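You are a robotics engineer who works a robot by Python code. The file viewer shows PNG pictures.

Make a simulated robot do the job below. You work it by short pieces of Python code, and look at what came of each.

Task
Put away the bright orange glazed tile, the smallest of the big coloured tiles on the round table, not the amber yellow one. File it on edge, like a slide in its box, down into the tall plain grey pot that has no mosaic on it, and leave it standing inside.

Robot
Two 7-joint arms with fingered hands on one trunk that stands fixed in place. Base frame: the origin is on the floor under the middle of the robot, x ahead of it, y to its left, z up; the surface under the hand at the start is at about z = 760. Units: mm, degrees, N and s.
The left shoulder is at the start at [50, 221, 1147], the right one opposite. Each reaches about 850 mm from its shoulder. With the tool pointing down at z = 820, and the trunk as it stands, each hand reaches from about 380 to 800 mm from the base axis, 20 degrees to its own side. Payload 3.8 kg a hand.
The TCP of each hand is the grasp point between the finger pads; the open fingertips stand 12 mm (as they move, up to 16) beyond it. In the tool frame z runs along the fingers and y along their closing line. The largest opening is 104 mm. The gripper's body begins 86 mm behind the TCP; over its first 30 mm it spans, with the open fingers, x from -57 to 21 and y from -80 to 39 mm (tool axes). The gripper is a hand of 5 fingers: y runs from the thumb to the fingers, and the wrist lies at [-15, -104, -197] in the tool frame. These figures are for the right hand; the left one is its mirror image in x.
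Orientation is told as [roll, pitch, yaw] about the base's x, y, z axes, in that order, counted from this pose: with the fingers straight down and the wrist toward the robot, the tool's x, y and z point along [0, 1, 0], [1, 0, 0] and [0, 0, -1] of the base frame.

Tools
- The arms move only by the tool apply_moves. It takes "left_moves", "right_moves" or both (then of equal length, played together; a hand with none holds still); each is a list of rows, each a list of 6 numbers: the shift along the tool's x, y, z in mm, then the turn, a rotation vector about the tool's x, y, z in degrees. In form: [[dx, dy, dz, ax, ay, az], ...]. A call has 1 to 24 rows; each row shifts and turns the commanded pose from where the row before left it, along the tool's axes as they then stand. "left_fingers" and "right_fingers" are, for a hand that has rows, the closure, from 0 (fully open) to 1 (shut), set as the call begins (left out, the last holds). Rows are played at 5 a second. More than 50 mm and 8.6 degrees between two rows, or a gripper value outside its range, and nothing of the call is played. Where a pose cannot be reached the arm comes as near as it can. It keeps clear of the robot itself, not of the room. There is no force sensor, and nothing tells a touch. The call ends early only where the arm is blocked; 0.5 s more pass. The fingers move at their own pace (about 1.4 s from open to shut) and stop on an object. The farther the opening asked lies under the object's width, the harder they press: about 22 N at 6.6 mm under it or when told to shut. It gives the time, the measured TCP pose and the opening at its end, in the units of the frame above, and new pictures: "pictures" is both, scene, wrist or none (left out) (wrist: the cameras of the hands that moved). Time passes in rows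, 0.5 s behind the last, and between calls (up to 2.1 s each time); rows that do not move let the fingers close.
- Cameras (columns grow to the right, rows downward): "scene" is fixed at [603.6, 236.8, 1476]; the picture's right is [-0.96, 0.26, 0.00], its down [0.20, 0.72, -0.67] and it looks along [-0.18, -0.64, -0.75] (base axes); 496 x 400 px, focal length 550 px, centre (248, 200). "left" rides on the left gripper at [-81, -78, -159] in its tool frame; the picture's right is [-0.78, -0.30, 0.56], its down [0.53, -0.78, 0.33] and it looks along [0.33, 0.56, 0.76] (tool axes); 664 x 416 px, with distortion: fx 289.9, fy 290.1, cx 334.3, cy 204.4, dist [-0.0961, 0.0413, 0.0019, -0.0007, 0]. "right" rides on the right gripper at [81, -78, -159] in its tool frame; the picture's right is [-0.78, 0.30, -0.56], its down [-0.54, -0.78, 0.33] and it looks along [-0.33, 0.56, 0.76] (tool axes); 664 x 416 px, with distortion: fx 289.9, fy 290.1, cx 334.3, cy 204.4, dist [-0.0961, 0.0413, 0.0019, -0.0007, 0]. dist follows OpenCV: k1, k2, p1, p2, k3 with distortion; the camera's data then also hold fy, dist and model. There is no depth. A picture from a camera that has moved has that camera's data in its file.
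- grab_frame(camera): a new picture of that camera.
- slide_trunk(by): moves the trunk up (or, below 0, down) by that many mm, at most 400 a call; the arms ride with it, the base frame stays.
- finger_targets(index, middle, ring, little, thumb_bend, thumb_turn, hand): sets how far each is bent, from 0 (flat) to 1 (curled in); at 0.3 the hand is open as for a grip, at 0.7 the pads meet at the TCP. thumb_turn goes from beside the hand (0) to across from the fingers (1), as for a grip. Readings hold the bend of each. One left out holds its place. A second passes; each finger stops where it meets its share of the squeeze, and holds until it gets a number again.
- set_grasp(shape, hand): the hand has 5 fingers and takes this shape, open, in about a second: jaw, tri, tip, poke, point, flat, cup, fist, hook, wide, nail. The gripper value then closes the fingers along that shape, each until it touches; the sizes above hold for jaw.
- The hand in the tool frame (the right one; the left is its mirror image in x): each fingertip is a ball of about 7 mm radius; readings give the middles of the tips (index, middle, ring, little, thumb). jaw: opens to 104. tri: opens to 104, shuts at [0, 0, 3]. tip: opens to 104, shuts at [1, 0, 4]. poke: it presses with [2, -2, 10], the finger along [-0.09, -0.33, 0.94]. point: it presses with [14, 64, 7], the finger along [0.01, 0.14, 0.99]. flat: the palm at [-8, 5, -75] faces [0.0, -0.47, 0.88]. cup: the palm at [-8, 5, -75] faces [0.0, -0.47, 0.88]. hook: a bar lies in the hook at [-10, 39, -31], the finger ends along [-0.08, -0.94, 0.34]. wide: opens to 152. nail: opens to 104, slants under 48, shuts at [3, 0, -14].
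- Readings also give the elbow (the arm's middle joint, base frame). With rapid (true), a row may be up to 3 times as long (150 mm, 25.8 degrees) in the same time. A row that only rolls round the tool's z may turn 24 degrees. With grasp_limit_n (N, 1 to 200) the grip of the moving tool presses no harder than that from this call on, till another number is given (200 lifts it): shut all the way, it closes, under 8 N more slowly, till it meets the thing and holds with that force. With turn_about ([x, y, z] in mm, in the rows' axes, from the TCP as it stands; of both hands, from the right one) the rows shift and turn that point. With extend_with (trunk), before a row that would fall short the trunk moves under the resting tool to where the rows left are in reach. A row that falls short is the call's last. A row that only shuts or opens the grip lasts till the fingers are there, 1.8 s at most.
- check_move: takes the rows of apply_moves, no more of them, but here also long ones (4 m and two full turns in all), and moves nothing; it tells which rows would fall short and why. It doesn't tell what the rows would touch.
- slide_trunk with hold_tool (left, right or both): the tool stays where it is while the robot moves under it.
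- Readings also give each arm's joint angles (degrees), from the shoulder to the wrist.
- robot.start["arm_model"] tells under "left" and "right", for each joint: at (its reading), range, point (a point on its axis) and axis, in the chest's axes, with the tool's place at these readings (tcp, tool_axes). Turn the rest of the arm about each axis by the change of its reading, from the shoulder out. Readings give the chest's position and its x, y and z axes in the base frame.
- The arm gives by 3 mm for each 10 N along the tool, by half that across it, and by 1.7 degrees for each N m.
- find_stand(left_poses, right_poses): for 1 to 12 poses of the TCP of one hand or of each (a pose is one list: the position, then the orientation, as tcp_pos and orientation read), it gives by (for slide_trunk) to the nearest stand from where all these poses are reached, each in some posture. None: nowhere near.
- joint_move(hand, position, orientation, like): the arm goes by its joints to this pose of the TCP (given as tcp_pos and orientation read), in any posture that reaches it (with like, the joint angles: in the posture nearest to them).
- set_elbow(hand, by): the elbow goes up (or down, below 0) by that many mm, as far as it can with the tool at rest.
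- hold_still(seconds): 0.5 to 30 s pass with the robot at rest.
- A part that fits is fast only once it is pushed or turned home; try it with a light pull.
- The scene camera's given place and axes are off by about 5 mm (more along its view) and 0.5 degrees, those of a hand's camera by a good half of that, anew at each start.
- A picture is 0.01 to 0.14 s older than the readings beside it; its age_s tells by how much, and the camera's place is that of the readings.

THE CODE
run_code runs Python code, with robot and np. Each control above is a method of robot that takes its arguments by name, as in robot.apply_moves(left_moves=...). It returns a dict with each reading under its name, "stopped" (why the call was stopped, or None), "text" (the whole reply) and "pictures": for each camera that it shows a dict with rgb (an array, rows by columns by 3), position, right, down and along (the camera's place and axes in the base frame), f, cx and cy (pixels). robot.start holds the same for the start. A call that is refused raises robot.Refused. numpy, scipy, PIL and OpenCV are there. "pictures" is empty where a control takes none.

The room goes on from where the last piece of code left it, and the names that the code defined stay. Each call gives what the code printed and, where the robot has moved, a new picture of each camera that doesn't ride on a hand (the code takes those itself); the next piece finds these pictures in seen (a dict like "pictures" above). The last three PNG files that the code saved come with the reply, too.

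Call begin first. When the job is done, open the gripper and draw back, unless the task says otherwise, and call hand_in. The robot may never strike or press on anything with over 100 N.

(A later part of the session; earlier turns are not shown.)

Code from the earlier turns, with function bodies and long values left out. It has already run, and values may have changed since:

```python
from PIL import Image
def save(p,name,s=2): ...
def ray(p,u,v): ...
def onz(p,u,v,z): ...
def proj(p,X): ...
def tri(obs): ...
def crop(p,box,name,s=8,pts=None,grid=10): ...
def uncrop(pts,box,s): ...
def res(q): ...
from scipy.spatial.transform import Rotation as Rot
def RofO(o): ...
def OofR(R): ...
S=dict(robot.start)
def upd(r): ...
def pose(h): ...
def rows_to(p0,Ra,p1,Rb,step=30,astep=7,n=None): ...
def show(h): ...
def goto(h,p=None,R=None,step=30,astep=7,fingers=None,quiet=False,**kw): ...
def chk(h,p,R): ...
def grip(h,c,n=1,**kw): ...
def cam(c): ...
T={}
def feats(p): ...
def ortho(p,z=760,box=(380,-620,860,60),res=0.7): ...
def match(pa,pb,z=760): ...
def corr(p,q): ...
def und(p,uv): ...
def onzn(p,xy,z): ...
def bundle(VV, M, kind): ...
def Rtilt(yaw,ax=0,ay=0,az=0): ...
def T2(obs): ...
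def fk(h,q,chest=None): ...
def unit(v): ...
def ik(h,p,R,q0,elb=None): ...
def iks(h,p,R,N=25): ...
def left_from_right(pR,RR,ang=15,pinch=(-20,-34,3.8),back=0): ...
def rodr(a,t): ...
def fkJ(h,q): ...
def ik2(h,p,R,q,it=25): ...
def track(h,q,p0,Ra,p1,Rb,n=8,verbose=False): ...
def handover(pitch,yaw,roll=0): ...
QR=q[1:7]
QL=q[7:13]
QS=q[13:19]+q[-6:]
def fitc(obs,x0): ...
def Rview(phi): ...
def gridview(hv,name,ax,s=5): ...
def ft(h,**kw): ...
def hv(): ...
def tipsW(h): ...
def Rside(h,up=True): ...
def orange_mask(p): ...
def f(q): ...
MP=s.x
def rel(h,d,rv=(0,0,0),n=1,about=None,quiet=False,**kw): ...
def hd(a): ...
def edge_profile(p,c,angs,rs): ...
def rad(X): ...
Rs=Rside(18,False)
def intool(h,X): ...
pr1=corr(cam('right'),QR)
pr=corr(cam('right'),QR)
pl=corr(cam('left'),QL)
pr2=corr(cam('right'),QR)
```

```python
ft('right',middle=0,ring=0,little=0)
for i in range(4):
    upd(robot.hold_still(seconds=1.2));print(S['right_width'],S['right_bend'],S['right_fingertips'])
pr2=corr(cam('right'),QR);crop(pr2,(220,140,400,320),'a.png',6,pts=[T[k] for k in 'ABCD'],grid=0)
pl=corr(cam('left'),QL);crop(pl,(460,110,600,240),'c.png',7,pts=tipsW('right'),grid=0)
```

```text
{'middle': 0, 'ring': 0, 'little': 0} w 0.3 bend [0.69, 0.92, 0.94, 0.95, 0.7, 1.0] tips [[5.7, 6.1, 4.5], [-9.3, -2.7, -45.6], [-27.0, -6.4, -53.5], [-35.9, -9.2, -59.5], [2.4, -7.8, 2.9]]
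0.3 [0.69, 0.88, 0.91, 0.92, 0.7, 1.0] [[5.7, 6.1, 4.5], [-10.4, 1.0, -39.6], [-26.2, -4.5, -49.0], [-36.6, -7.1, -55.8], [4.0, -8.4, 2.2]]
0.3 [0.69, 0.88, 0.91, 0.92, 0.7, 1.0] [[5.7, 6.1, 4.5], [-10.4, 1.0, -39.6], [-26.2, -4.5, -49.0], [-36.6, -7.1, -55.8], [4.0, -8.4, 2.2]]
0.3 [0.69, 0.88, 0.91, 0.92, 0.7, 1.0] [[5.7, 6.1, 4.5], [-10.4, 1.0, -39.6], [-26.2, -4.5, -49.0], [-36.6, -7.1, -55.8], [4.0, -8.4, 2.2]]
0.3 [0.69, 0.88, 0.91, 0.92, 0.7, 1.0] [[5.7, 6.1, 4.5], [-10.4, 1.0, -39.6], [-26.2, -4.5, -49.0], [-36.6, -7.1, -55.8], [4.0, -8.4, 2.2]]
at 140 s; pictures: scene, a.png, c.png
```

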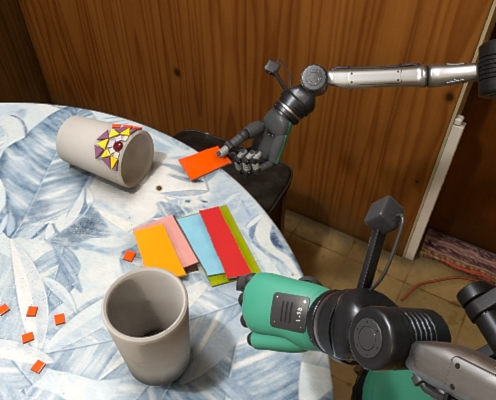

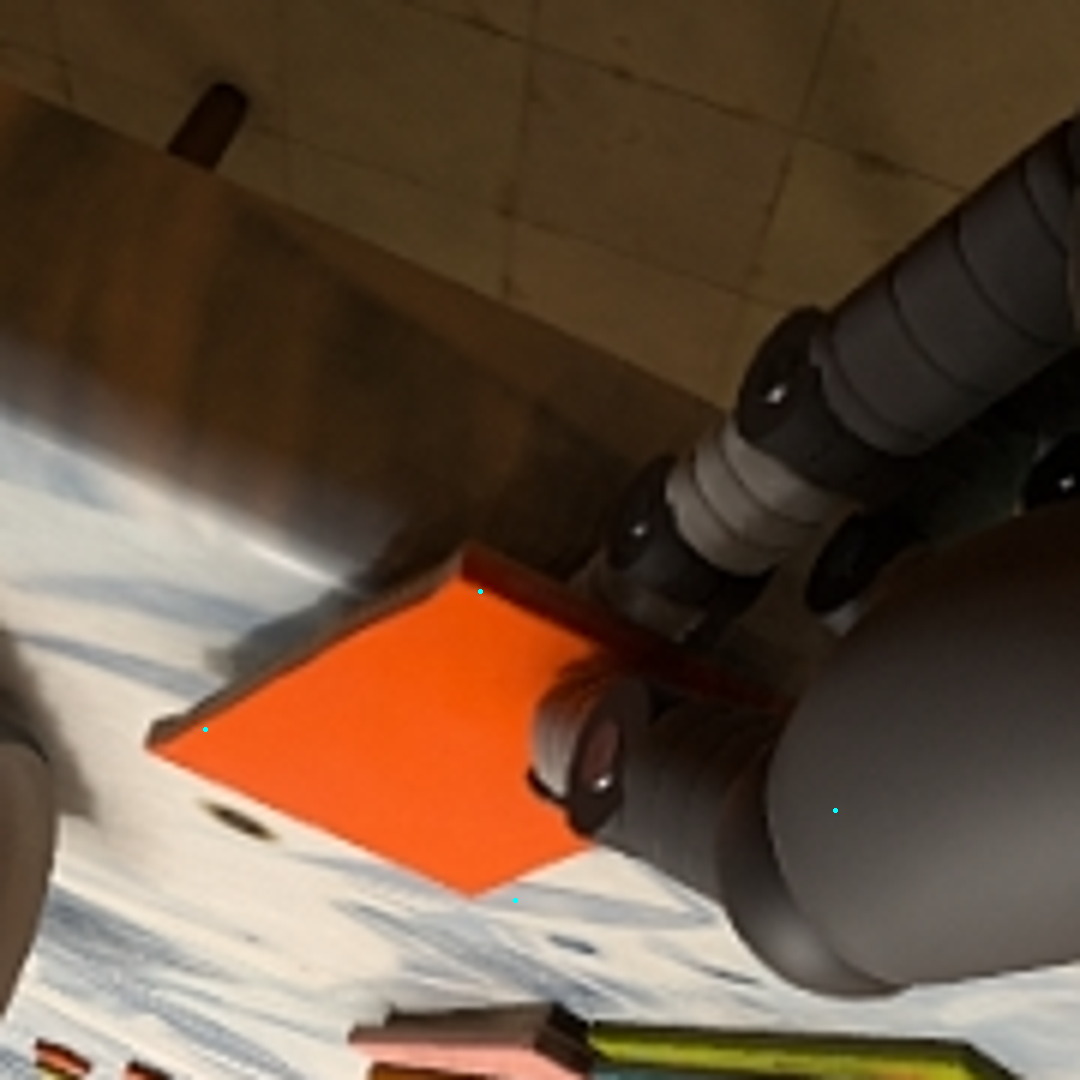

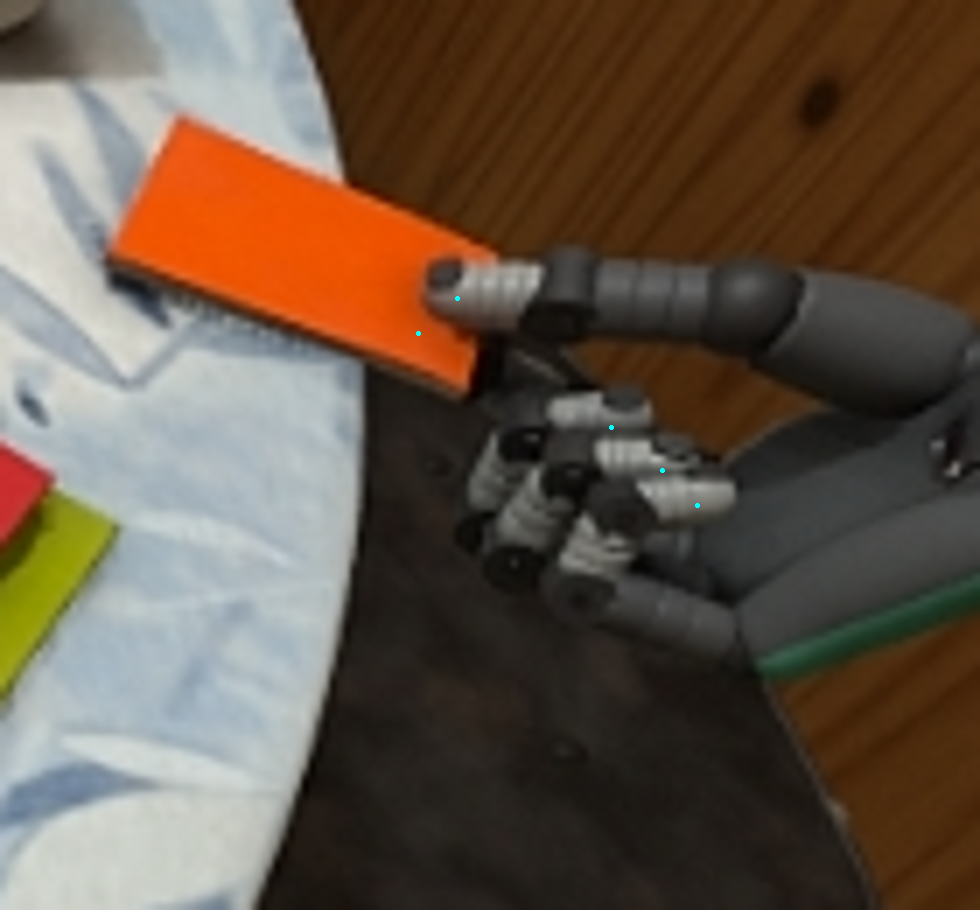

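```python
r=ft('right',middle=0,ring=0,little=0);print(r['text'][:300])
upd(robot.hold_still(seconds=1.5));print(S['right_width'],S['right_bend'],S['right_fingertips'])
pl=corr(cam('left'),QL);crop(pl,(460,110,600,240),'c.png',7,pts=tipsW('right'),grid=0)
```

```text
{'middle': 0, 'ring': 0, 'little': 0} w 0.3 bend [0.69, 0.81, 0.84, 0.85, 0.7, 1.0] tips [[5.7, 6.1, 4.5], [-11.0, 5.8, -28.2], [-26.0, -2.0, -38.4], [-38.0, -4.2, -45.2], [4.0, -8.4, 2.2]]
time_s: 140.9
left_tcp_pos: [471.0, -89.3, 927.5]
left_orientation: [-34.7, -0.1, -24.9]
left_width: 50.7
left_shape: tip
left_bend: [0.5, 0.93, 0.95, 0.96, 0.51, 1.0]
left_fingertips: [[-0.8, 33.2, 4.2], [8.7, -3.8, -46.6], [24.9, -7.0, -55.2], [36.7, -8.4, -62.0], [0.3, -34.3, 4.0]]
left_joint ang
0.3 [0.69, 0.77, 0.81, 0.82, 0.7, 1.0] [[5.7, 6.1, 4.5], [-11.1, 11.9, -23.2], [-26.7, 1.9, -32.5], [-37.6, -1.3, -40.3], [4.0, -8.4, 2.2]]
at 142 s; pictures: scene, c.png
```

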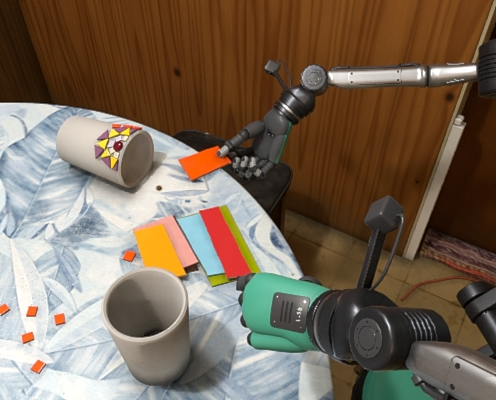

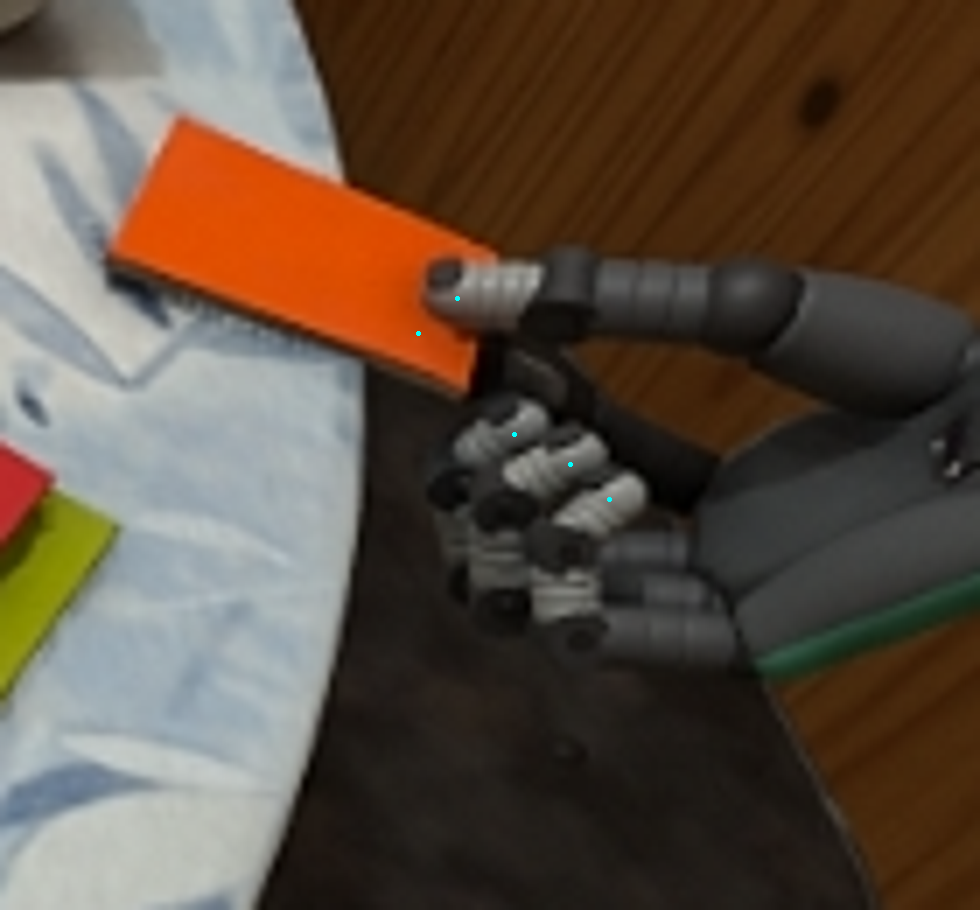

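```python
for i in range(10):
    ft('right',middle=0,ring=0,little=0)
    if max(S['right_bend'][1:4])<0.04:break
upd(robot.hold_still(seconds=1.0));print(S['right_width'],S['right_bend'],S['right_fingertips'])
pr2=corr(cam('right'),QR);crop(pr2,(220,140,400,320),'a.png',6,pts=[T[k] for k in 'ABCD'],grid=0)
pl=corr(cam('left'),QL);crop(pl,(460,110,600,240),'c.png',7,pts=tipsW('right'),grid=0)
```

```text
{'middle': 0, 'ring': 0, 'little': 0} w 0.3 bend [0.69, 0.69, 0.74, 0.76, 0.7, 1.0] tips [[5.7, 6.1, 4.5], [-10.1, 22.0, -13.0], [-28.6, 11.1, -21.9], [-42.6, 5.8, -31.7], [4.0, -8.4, 2.2]]
{'middle': 0, 'ring': 0, 'little': 0} w 0.3 bend [0.69, 0.47, 0.59, 0.7, 0.69, 1.0] tips [[5.7, 6.1, 4.5], [-11.6, 40.9, -6.6], [-27.8, 28.8, -12.1], [-44.0, 18.2, -24.1], [4.0, -8.4, 2.2]]
{'middle': 0, 'ring': 0, 'little': 0} w 0.3 bend [0.69, 0.28, 0.41, 0.55, 0.7, 1.0] tips [[5.7, 6.1, 4.5], [-10.8, 63.4, -4.0], [-29.2, 47.5, -7.7], [-42.1, 32.4, -20.3], [4.0, -8.4, 2.2]]
{'middle': 0, 'ring': 0, 'little': 0} w 0.3 bend [0.69, 0.19, 0.25, 0.42, 0.71, 1.0] tips [[5.7, 6.1, 4.5], [-10.9, 79.0, -7.3], [-30.4, 67.2, -11.2], [-46.4, 48.2, -22.1], [4.0, -8.4, 2.2]]
{'middle': 0, 'ring': 0, 'little': 0} w 0.3 bend [0.69, 0.14, 0.17, 0.27, 0.71, 1.0] tips [[5.7, 6.1, 4.5], [-10.6, 85.3, -8.4], [-31.3, 78.3, -13.3], [-49.5, 59.8, -25.9], [4.0, -8.4, 2.2]]
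{'middle': 0, 'ring': 0, 'little': 0} w 0.3 bend [0.69, 0.1, 0.12, 0.14, 0.71, 0.99] tips [[5.7, 6.1, 4.5], [-11.3, 93.3, -10.9], [-32.0, 84.8, -14.6], [-50.9, 67.9, -31.1], [4.0, -8.4, 2.2]]
{'middle': 0, 'ring': 0, 'little': 0} w 0.3 bend [0.68, 0.07, 0.09, 0.06, 0.7, 0.99] tips [[6.4, 6.0, 4.5], [-10.5, 98.4, -13.2], [-31.6, 88.0, -17.4], [-51.6, 73.6, -33.9], [4.0, -8.4, 2.2]]
{'middle': 0, 'ring': 0, 'little': 0} w 0.3 bend [0.68, 0.03, 0.04, 0.02, 0.71, 0.99] tips [[6.4, 6.0, 4.5], [-11.3, 103.3, -15.1], [-31.6, 93.9, -20.9], [-52.8, 75.1, -35.9], [4.0, -8.4, 2.2]]
{'middle': 0, 'ring': 0, 'little': 0} w 0.3 bend [0.68, 0.0, 0.03, 0.02, 0.72, 0.99] tips [[6.4, 6.0, 4.5], [-11.0, 105.9, -18.5], [-32.0, 95.2, -22.2], [-52.8, 75.1, -35.9], [4.0, -8.4, 2.2]]
0.3 [0.68, 0.0, 0.03, 0.02, 0.73, 0.99] [[6.4, 6.0, 4.5], [-11.0, 105.9, -18.5], [-32.0, 95.2, -22.2], [-52.8, 75.1, -35.9], [4.0, -8.4, 2.2]]
at 153 s; pictures: scene, a.png, c.png
```

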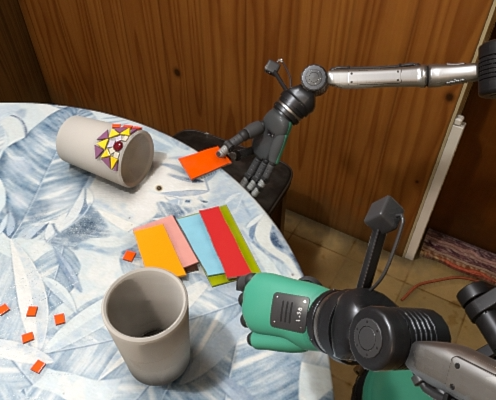

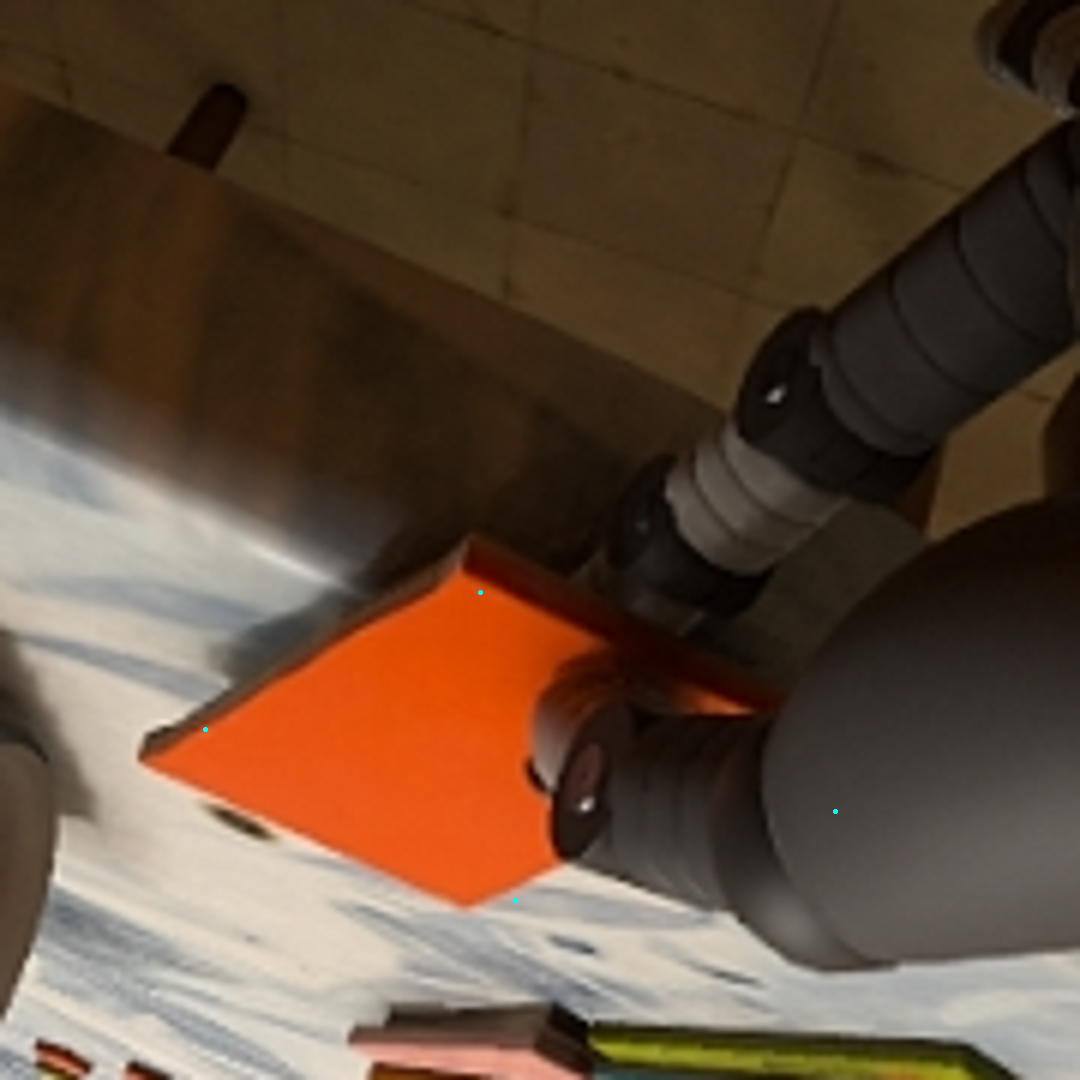

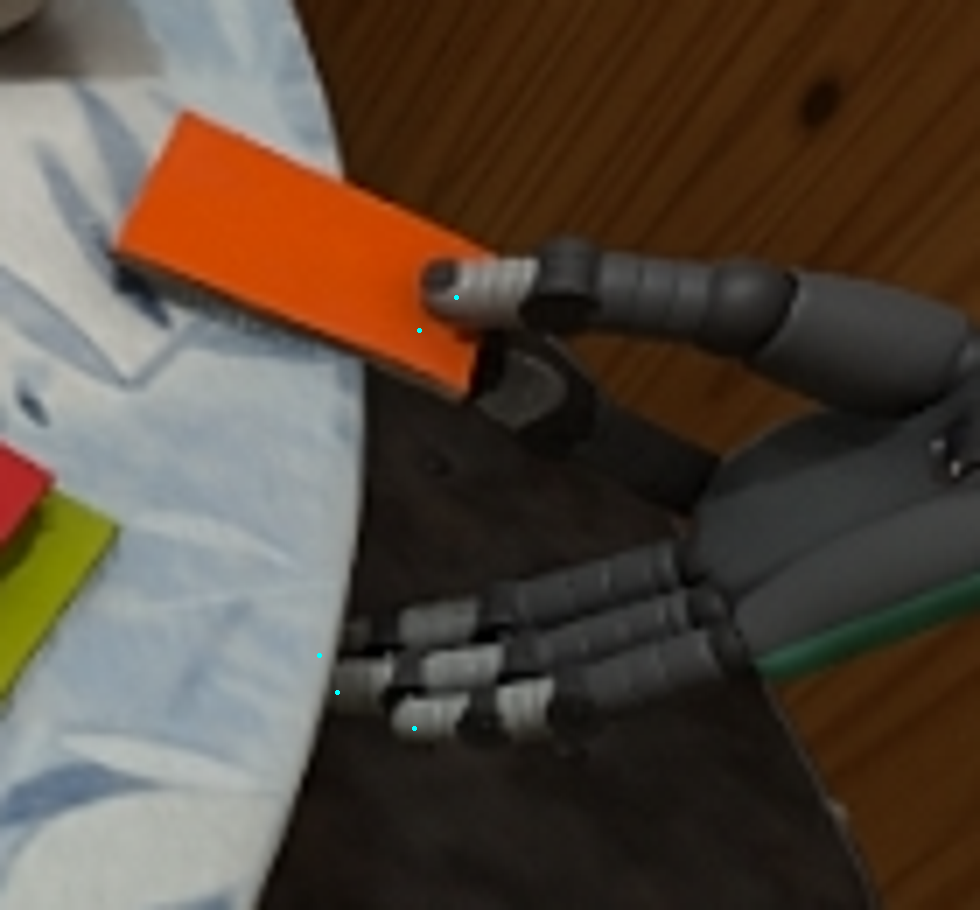

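```python
upd(robot.hold_still(seconds=4.0));print(S['right_width'],S['right_bend'],S['right_fingertips'])
pr3=corr(cam('right'),QR);crop(pr3,(220,140,400,320),'a.png',6,pts=[T[k] for k in 'ABCD'],grid=0)
rel('right',[0,0,15],n=4);print(S['right_bend'])
pr4=corr(cam('right'),QR);crop(pr4,(220,140,400,320),'b.png',6,grid=0)
```

```text
0.3 [0.68, 0.0, 0.03, 0.02, 0.73, 0.99] [[6.4, 6.0, 4.5], [-11.0, 105.9, -18.5], [-32.0, 95.2, -22.2], [-52.8, 75.1, -35.9], [4.0, -8.4, 2.2]]
right [444.3, -499.2, 776.5] [-61.2, 89.8, 137.2] w 0.3 [6.4, 6.0, 4.5] [-11.0, 105.9, -18.5] [4.0, -8.4, 2.2]
[0.68, 0.0, 0.03, 0.02, 0.73, 0.99]
at 159 s; pictures: scene, a.png, b.png
```

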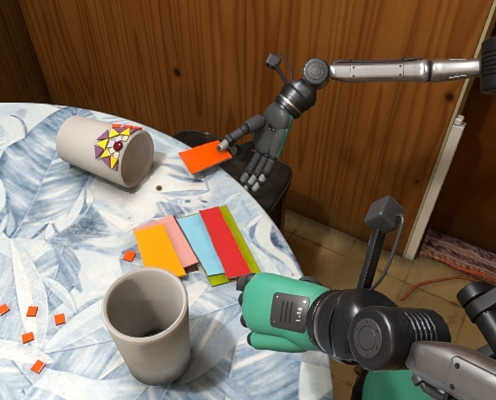

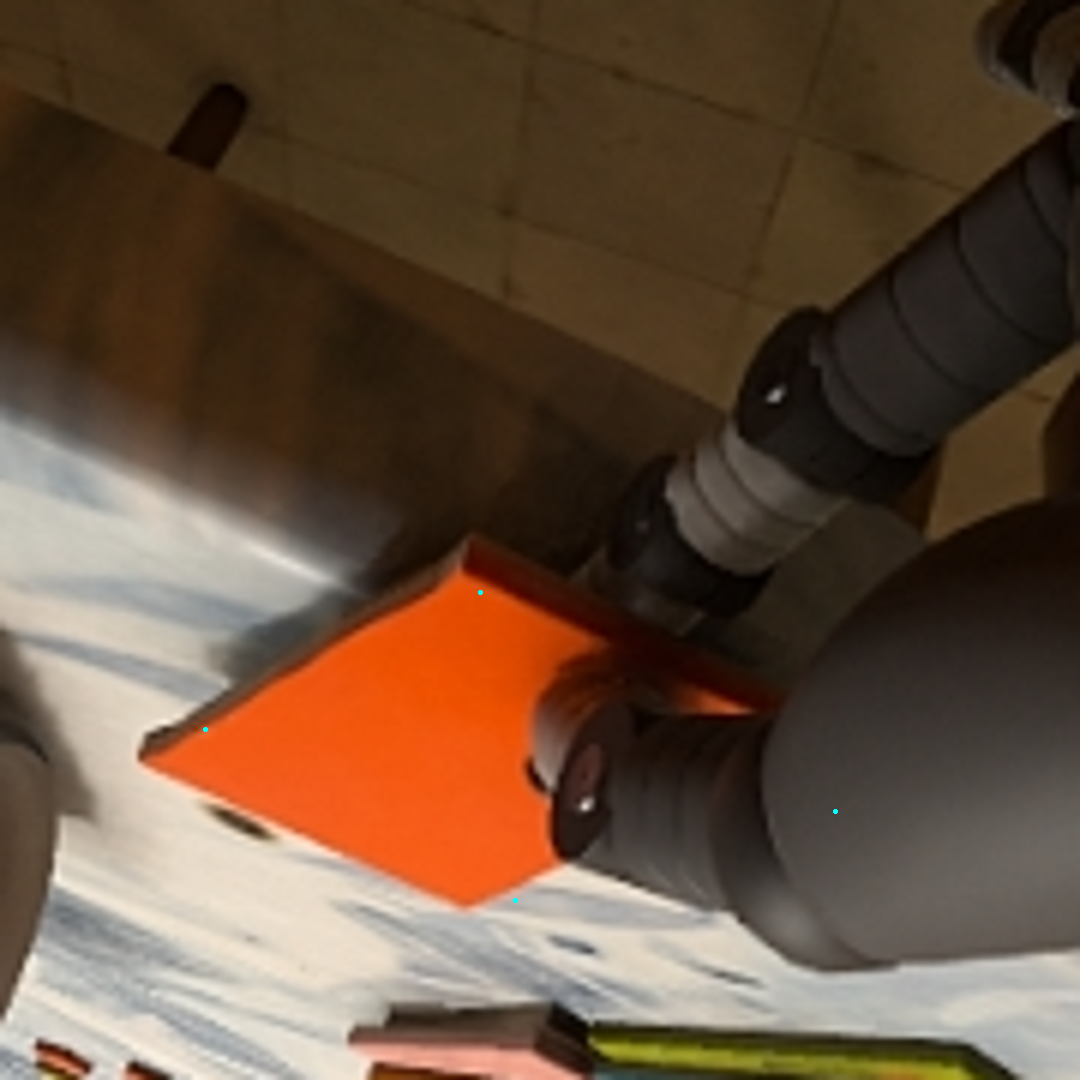

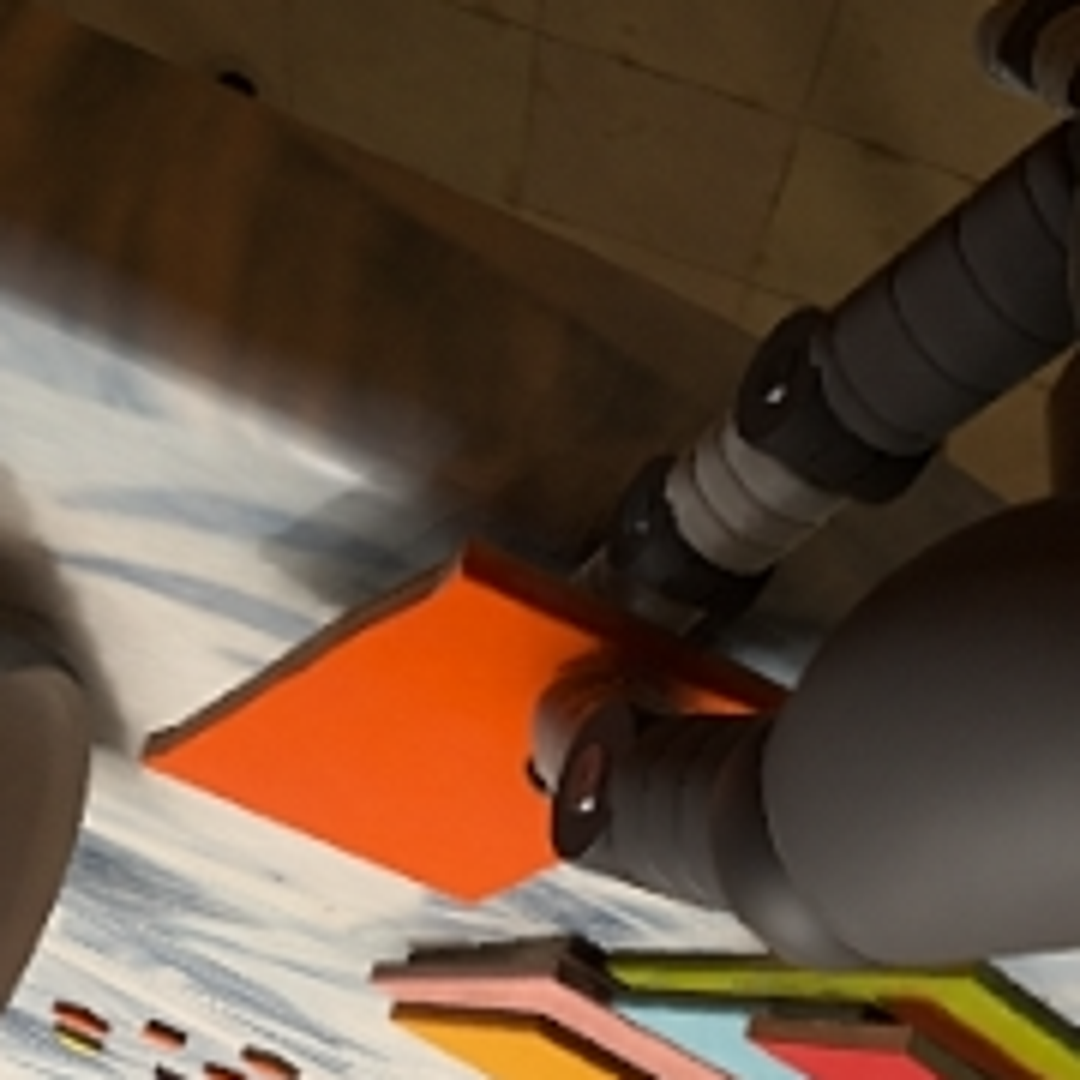

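```python
goto('left',[520,110,1020],RofO([-20,0,-10]))
goto('right',[444,-499,920],Rs,step=18)
pm=np.array([520,-400,950.])
goto('right',pm,Rs,step=18)
def pitchdown(R,h,a): return Rot.from_rotvec(np.radians(a)*hd(h+90)).as_matrix()@R
R1=pitchdown(Rs,18,22);print(R1[:,2]*10)
R2=R1@Rot.from_rotvec(unit([0,1,1])*np.radians(-90)).as_matrix();R3=R2@Rot.from_rotvec(unit([0,1,1])*np.radians(-90)).as_matrix();R4=RofO([0,0,18])
qq=np.array(S['right_joint angles']);Rprev=Rs;rows=[]
for Rn in (R1,R2,R3,R4):
    qq,m=track('right',qq,pm,Rprev,pm,Rn,3,True);rows+=rows_to(pm,Rprev,pm,Rn,n=5);Rprev=Rn
print(robot.check_move(right_moves=rows)['text'])
pr4=corr(cam('right'),QR);crop(pr4,(220,140,400,320),'b.png',6,grid=0)
```

```text
left t 160.7 pos [519.3, 110.4, 1023.1] ori [-20.3, -0.2, -9.9] w 50.8 J [135.5, 55.3, -124.3, 115.2, -90.0, 40.8, -121.9] elb [207.6, 445.9, 1248.8]
right t 162.7 pos [444.2, -497.1, 922.0] ori [143.2, 89.9, -18.6] w 0.3 J [-30.4, 43.6, 47.1, 111.0, 88.1, -56.4, 140.2] elb [-54.4, -437.0, 981.4]
right t 164.8 pos [521.0, -400.2, 949.5] ori [157.4, 89.8, -4.4] w 0.3 J [-19.4, 56.4, 28.6, 117.9, 71.9, -48.4, 168.0] elb [5.5, -472.2, 1005.1]
[ 8.8  2.9 -3.7]
[  3.  35.  27. 117.  57. -80. 161.] 0.0 11 [  57. -400.  919.] [ 342. -442. 1079.]
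[ 14.  28.  26. 116.  47. -96. 158.] 0.0 14 [ 103. -370.  904.] [ 359. -437. 1101.]
[  19.   31.   22.  113.   45. -104.  161.] 0.0 11 [ 124. -381.  917.] [ 379. -430. 1121.]
[ 13.  51.  17. 106.  66. -91. 137.] 0.0 24 [  94. -453.  978.] [ 391. -463. 1121.]
[ 18.  65.   6.  98.  79. -84. 107.] 0.0 31 [ 100. -485. 1035.] [ 416. -486. 1128.]
[ 36.  69. -14.  89.  84. -84.  76.] 0.0 31 [ 127. -490. 1065.] [ 448. -492. 1140.]
[ 52.  66. -29.  84.  82. -88.  47.] 0.0 27 [ 158. -483. 1076.] [ 478. -481. 1154.]
[ 63.  65. -40.  82.  80. -90.  21.] 0.0 25 [ 179. -476. 1089.] [ 498. -455. 1166.]
[ 70.  65. -50.  85.  78. -89.  -3.] 0.0 26 [ 186. -475. 1101.] [ 503. -421. 1172.]
[ 67.  71. -50.  91.  82. -79.  -2.] 0.0 36 [ 158. -490. 1109.] [ 476. -430. 1167.]
[ 63.  78. -49.  97.  85. -68.  -2.] 0.0 47 [ 129. -501. 1119.] [ 450. -438. 1159.]
[ 58.  84. -49. 101.  88. -56.  -2.] 0.0 43 [ 102. -508. 1132.] [ 425. -447. 1147.]
every row is in reach
right fingertips at the last pose, as now bent (base frame): [[525.0, -392.0, 945.0], [625.0, -378.0, 969.0], [621.0, -402.0, 972.0], [609.0, -428.0, 986.0], [512.0, -399.0, 947.0]]
at 165 s; pictures: scene, b.png
```

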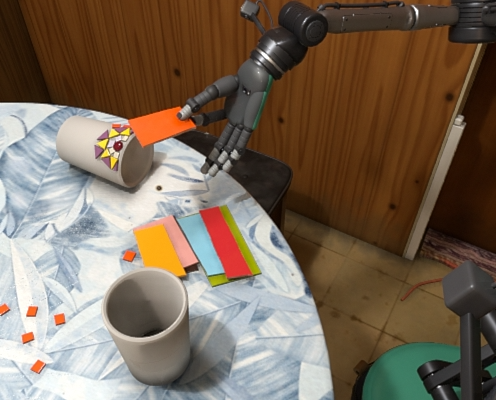

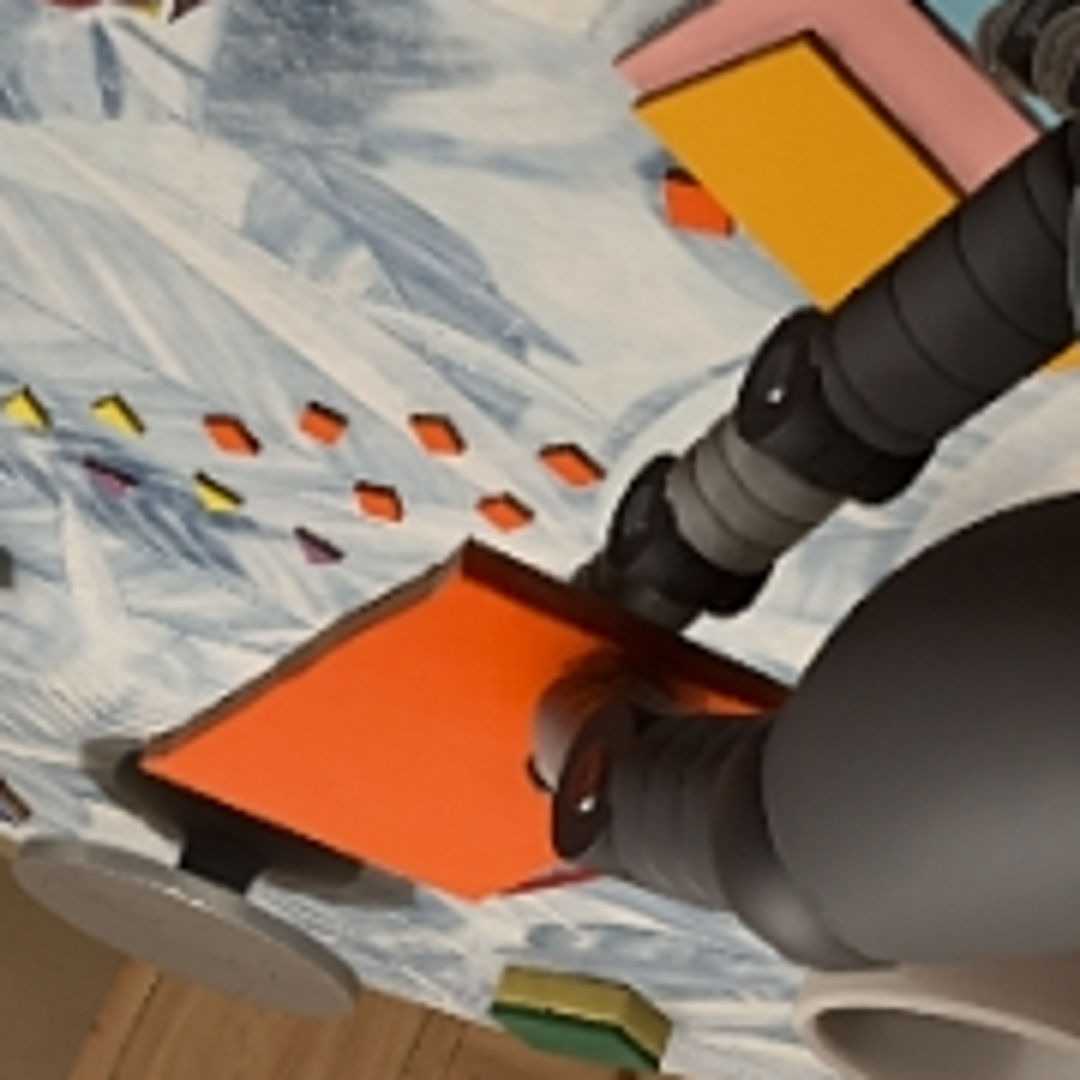

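```python
pm2=np.array([520,-375,985.])
Ra1=pitchdown(Rs,18,15)@Rot.from_rotvec(unit([0,1,1])*np.radians(-35)).as_matrix()
way=[(pm+[0,0,25],Ra1),(pm2,R2),(pm2,pitchdown(R3,18,-8)),(pm2,R4)]
pp0,Rp0=pose('right');rows=[];low=[]
for p_,R_ in way:
    rows+=rows_to(pp0,Rp0,p_,R_,n=5);rv=Rot.from_matrix(Rp0.T@R_).as_rotvec()
    for s in np.linspace(0,1,6):
        W=pp0+(p_-pp0)*s+np.array([[-11,113,-18],[-55,82,-36],[35,-15,85],[-25,-15,85]])@(Rp0@Rot.from_rotvec(rv*s).as_matrix()).T
        low.append((W[:,2].min(),np.linalg.norm(W-MP[:3],axis=1).min()))
    pp0,Rp0=p_,R_
print(np.min(low,0));r=robot.check_move(right_moves=rows);print(r['text'][:200])
if r['text'].startswith('every row'):
    ims=[]
    for p_,R_ in way:
        goto('right',p_,R_,step=15,astep=5);ims.append(cam('right')['rgb'][200:320,230:370])
    Image.fromarray(np.vstack([np.hstack(ims[:2]),np.hstack(ims[2:])])).resize((1120,960),Image.BICUBIC).save('a.png')
    print(S['right_bend'],S['right_fingertips'])
```

```text
[836.4 109.2]
every row is in reach
right fingertips at the last pose, as now bent (base frame): [[524.0, -367.0, 980.0], [625.0, -353.0, 1004.0], [621.0, -377.0, 1007.0], [608.0, -403.0, 1021.0], [512.0, -374.0, 9
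right t 166.8 pos [522.2, -401.0, 976.8] ori [41.1, 64.5, -92.8] w 0.3 J [-13.8, 75.4, 27.5, 108.0, 88.1, -63.5, 135.5] elb [51.1, -511.4, 1085.9]
right t 169.6 pos [518.7, -374.3, 983.8] ori [30.7, 40.3, -50.8] w 0.3 J [-21.2, 107.5, 21.6, 94.1, 117.1, -59.3, 76.3] elb [118.9, -496.8, 1220.3]
right t 173.8 pos [519.7, -375.0, 985.3] ori [0.3, 14.1, 18.0] w 0.3 J [-30.0, 115.2, 32.7, 94.4, 109.6, -58.1, -0.4] elb [155.3, -477.1, 1242.7]
right t 174.9 pos [519.2, -376.0, 983.8] ori [-0.1, -0.1, 17.8] w 0.3 J [-22.0, 100.5, 29.5, 105.0, 96.7, -49.7, 2.8] elb [104.6, -505.8, 1199.4]
[0.68, 0.0, 0.03, 0.02, 0.73, 0.99] [[6.4, 6.0, 4.5], [-11.0, 105.9, -18.5], [-32.0, 95.2, -22.2], [-52.8, 75.1, -35.9], [4.0, -8.4, 2.2]]
at 175 s; pictures: scene, a.png
```

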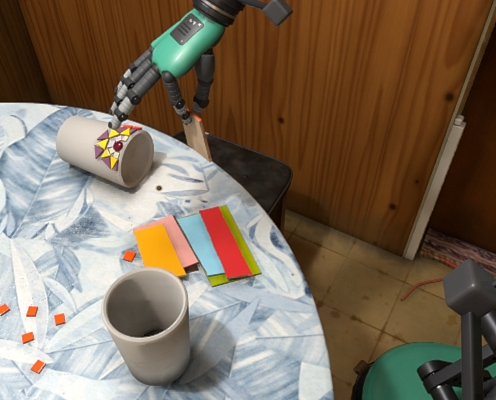

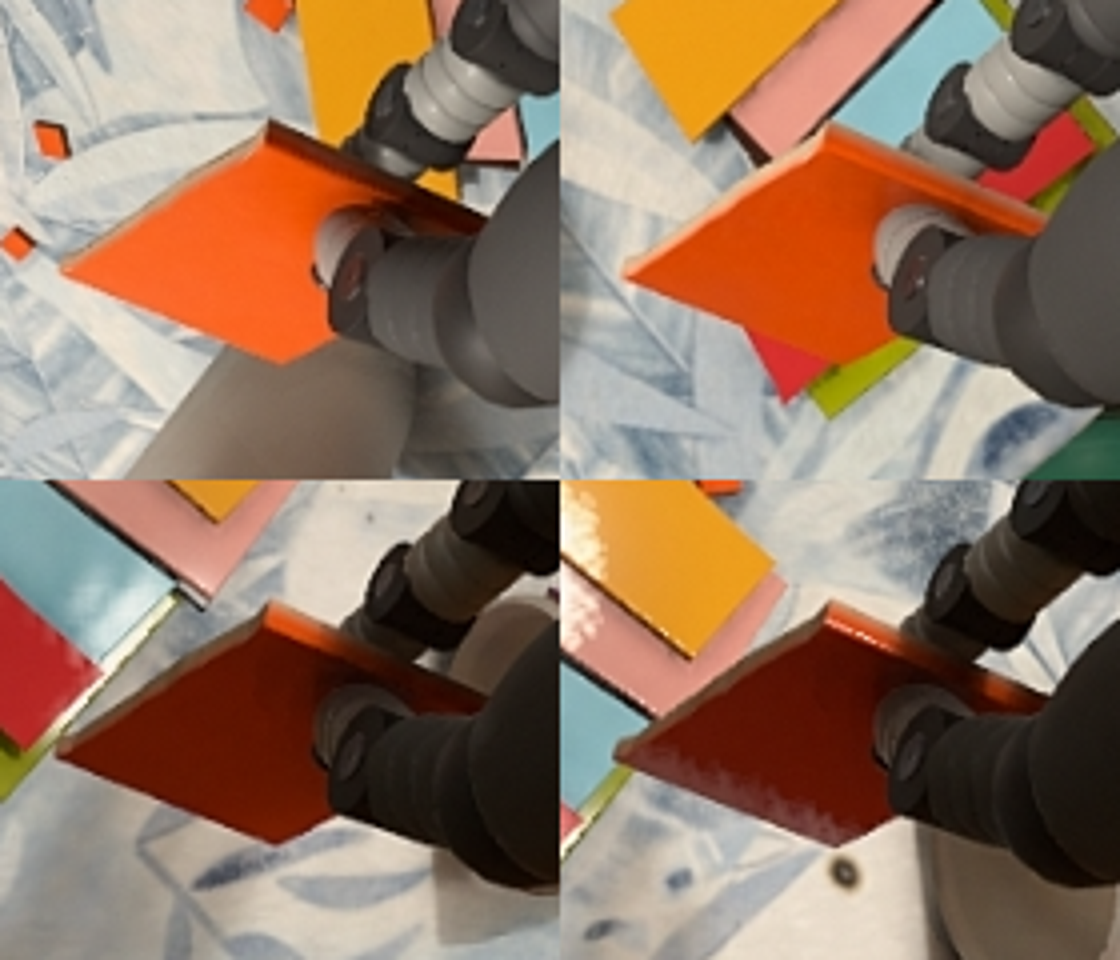

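```python
RLv=RofO([-50,0,0]);pLv=np.array([625,35,890.])
chk('left',[600,70,960],RLv)
goto('left',[600,70,960],RLv);goto('left',pLv,RLv,step=20)
goto('right',[540,-300,1015],R4,step=18)
goto('right',[632,-140,1015],R4,step=18)
pl=corr(cam('left'),QL);save(pl,'a.png',2);pr=corr(cam('right'),QR);save(pr,'b.png',2);ps=corr(cam('scene'),QS);save(ps,'c.png',2.5)
```

```text
every row is in reach
left fingertips at the last pose, as now bent (base frame): [[634.0, 67.0, 958.0], [597.0, 112.0, 985.0], [594.0, 128.0, 977.0], [593.0, 141.0, 973.0], [567.0, 68.0, 959.0]]
left t 176.4 pos [600.2, 70.2, 961.0] ori [-49.9, 0.2, 0.0] w 50.8 J [110.8, 50.2, -118.3, 98.1, -81.3, 11.9, -119.8] elb [255.6, 429.6, 1183.5]
left t 178.0 pos [625.0, 34.5, 889.7] ori [-49.8, 0.1, 0.0] w 50.8 J [101.8, 39.0, -119.3, 86.4, -84.0, 4.5, -117.6] elb [292.7, 382.1, 1153.0]
right t 179.4 pos [539.3, -297.4, 1016.2] ori [0.2, 0.0, 18.3] w 0.3 J [-25.3, 114.8, 33.3, 106.7, 100.2, -45.5, 14.9] elb [146.1, -478.0, 1249.3]
right t 182.1 pos [632.7, -140.1, 1013.0] ori [0.0, -0.2, 17.9] w 0.3 J [-48.7, 145.0, 52.2, 86.5, 99.9, -42.6, 31.0] elb [267.9, -370.7, 1275.0]
at 182 s; pictures: scene, a.png, b.png, c.png
```

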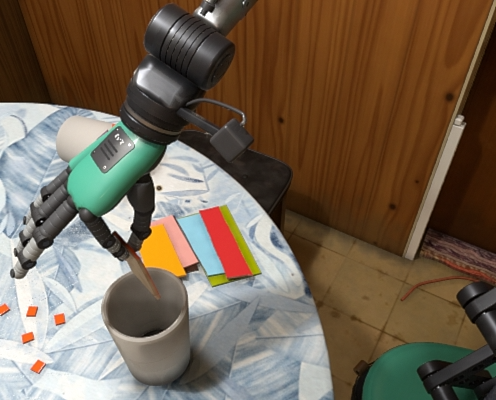

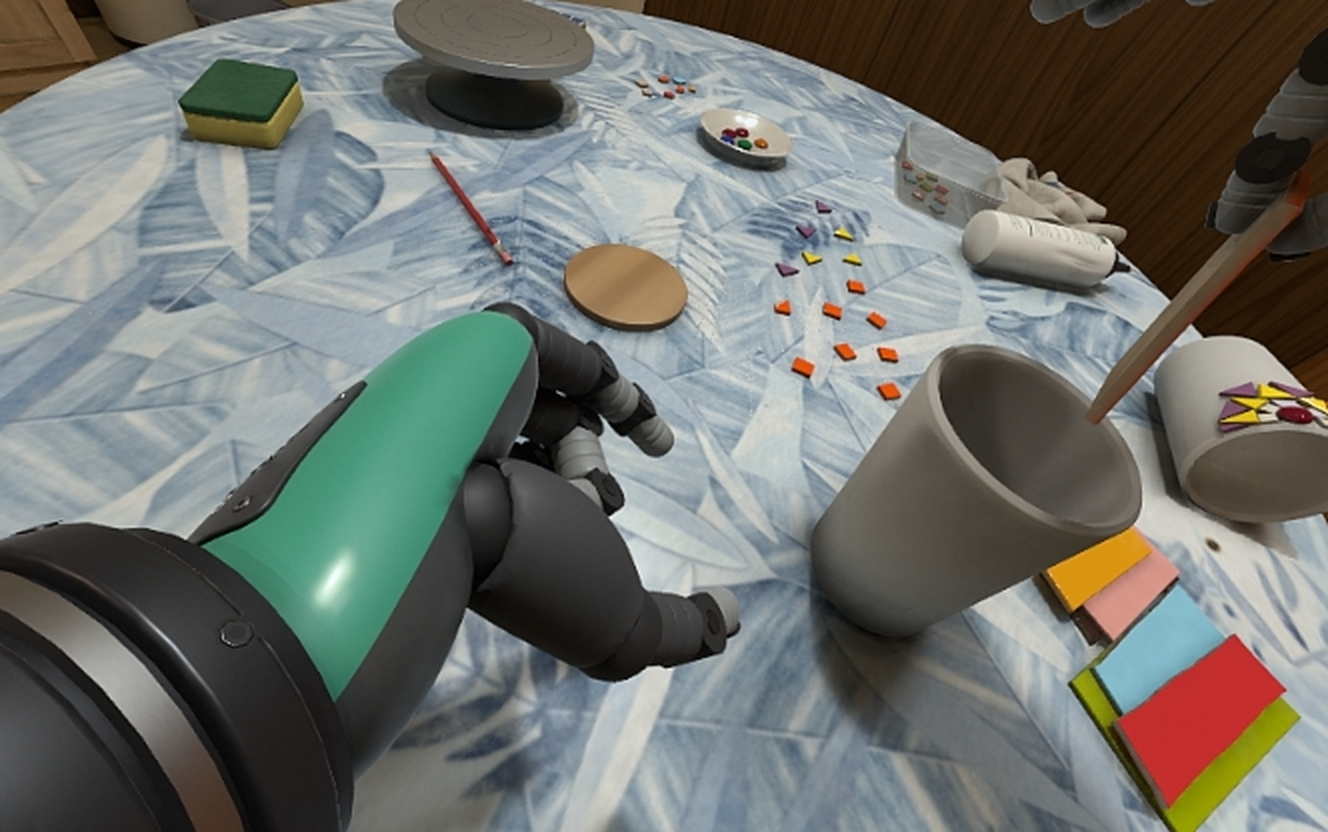

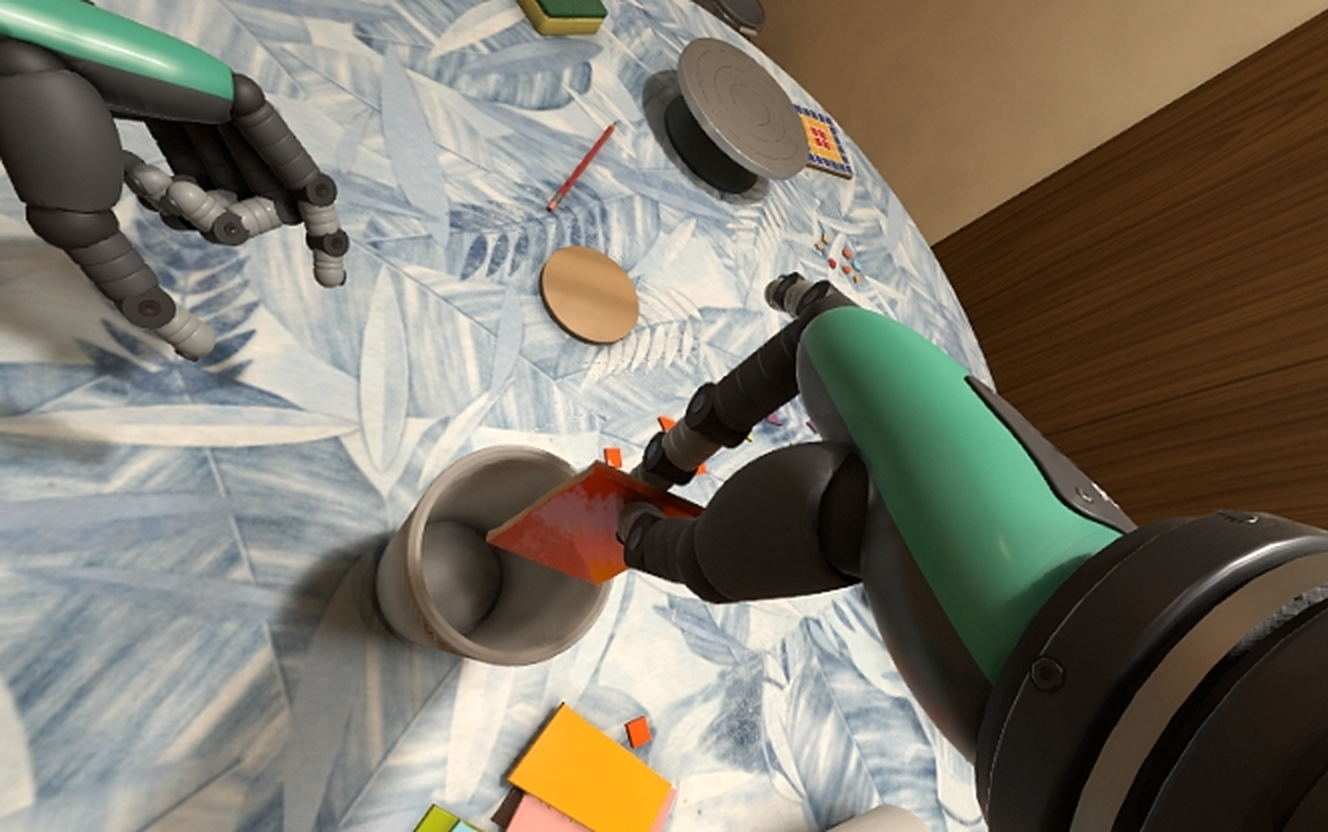

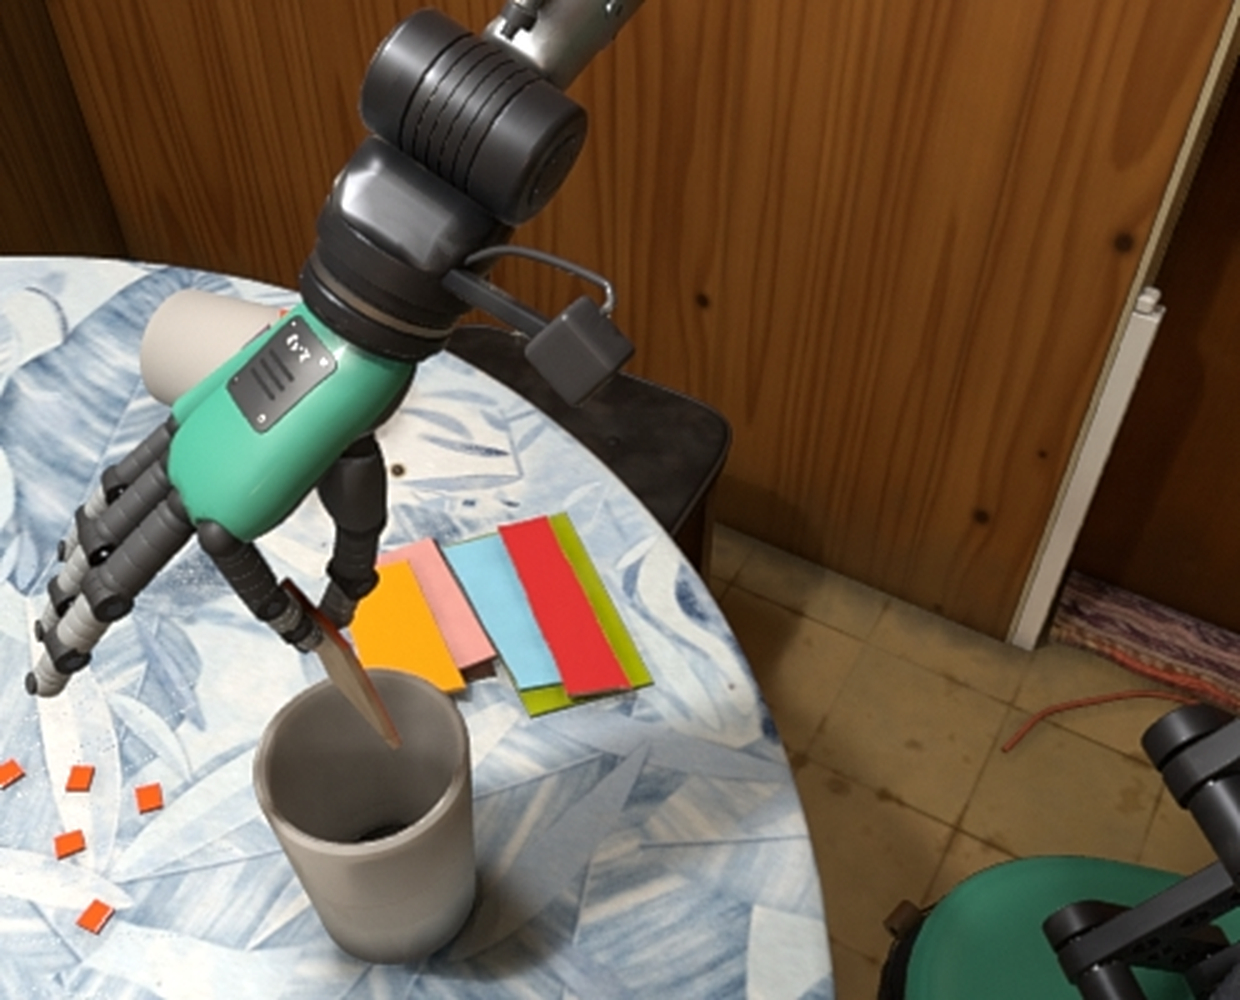

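```python
upd(robot.set_elbow(hand='right',by=-200));show('right')
goto('left',[625,45,950],RofO([-60,0,-8]),step=20)
pl=corr(cam('left'),QL);pr=corr(cam('right'),QR);ps=corr(cam('scene'),QS)
HV2=(pl,pr,ps,pose('right'))
crop(pl,(470,0,664,290),'a.png',4,pts=tipsW('right'));crop(pr,(235,180,395,310),'b.png',7,pts=tipsW('right'));crop(ps,(65,165,185,310),'c.png',7,pts=tipsW('right'))
```

```text
right t 183.3 pos [633.1, -140.6, 1015.9] ori [-0.1, -0.3, 17.9] w 0.3 J [-62.0, 138.7, 74.4, 87.1, 86.0, -55.4, 31.7] elb [280.0, -394.1, 1213.9]
left t 184.5 pos [624.2, 45.0, 949.8] ori [-59.9, -0.1, -8.1] w 50.8 J [80.7, 45.5, -82.0, 82.7, -55.6, 25.9, -160.5] elb [267.8, 410.5, 1078.6]
at 184 s; pictures: scene, a.png, b.png, c.png
```

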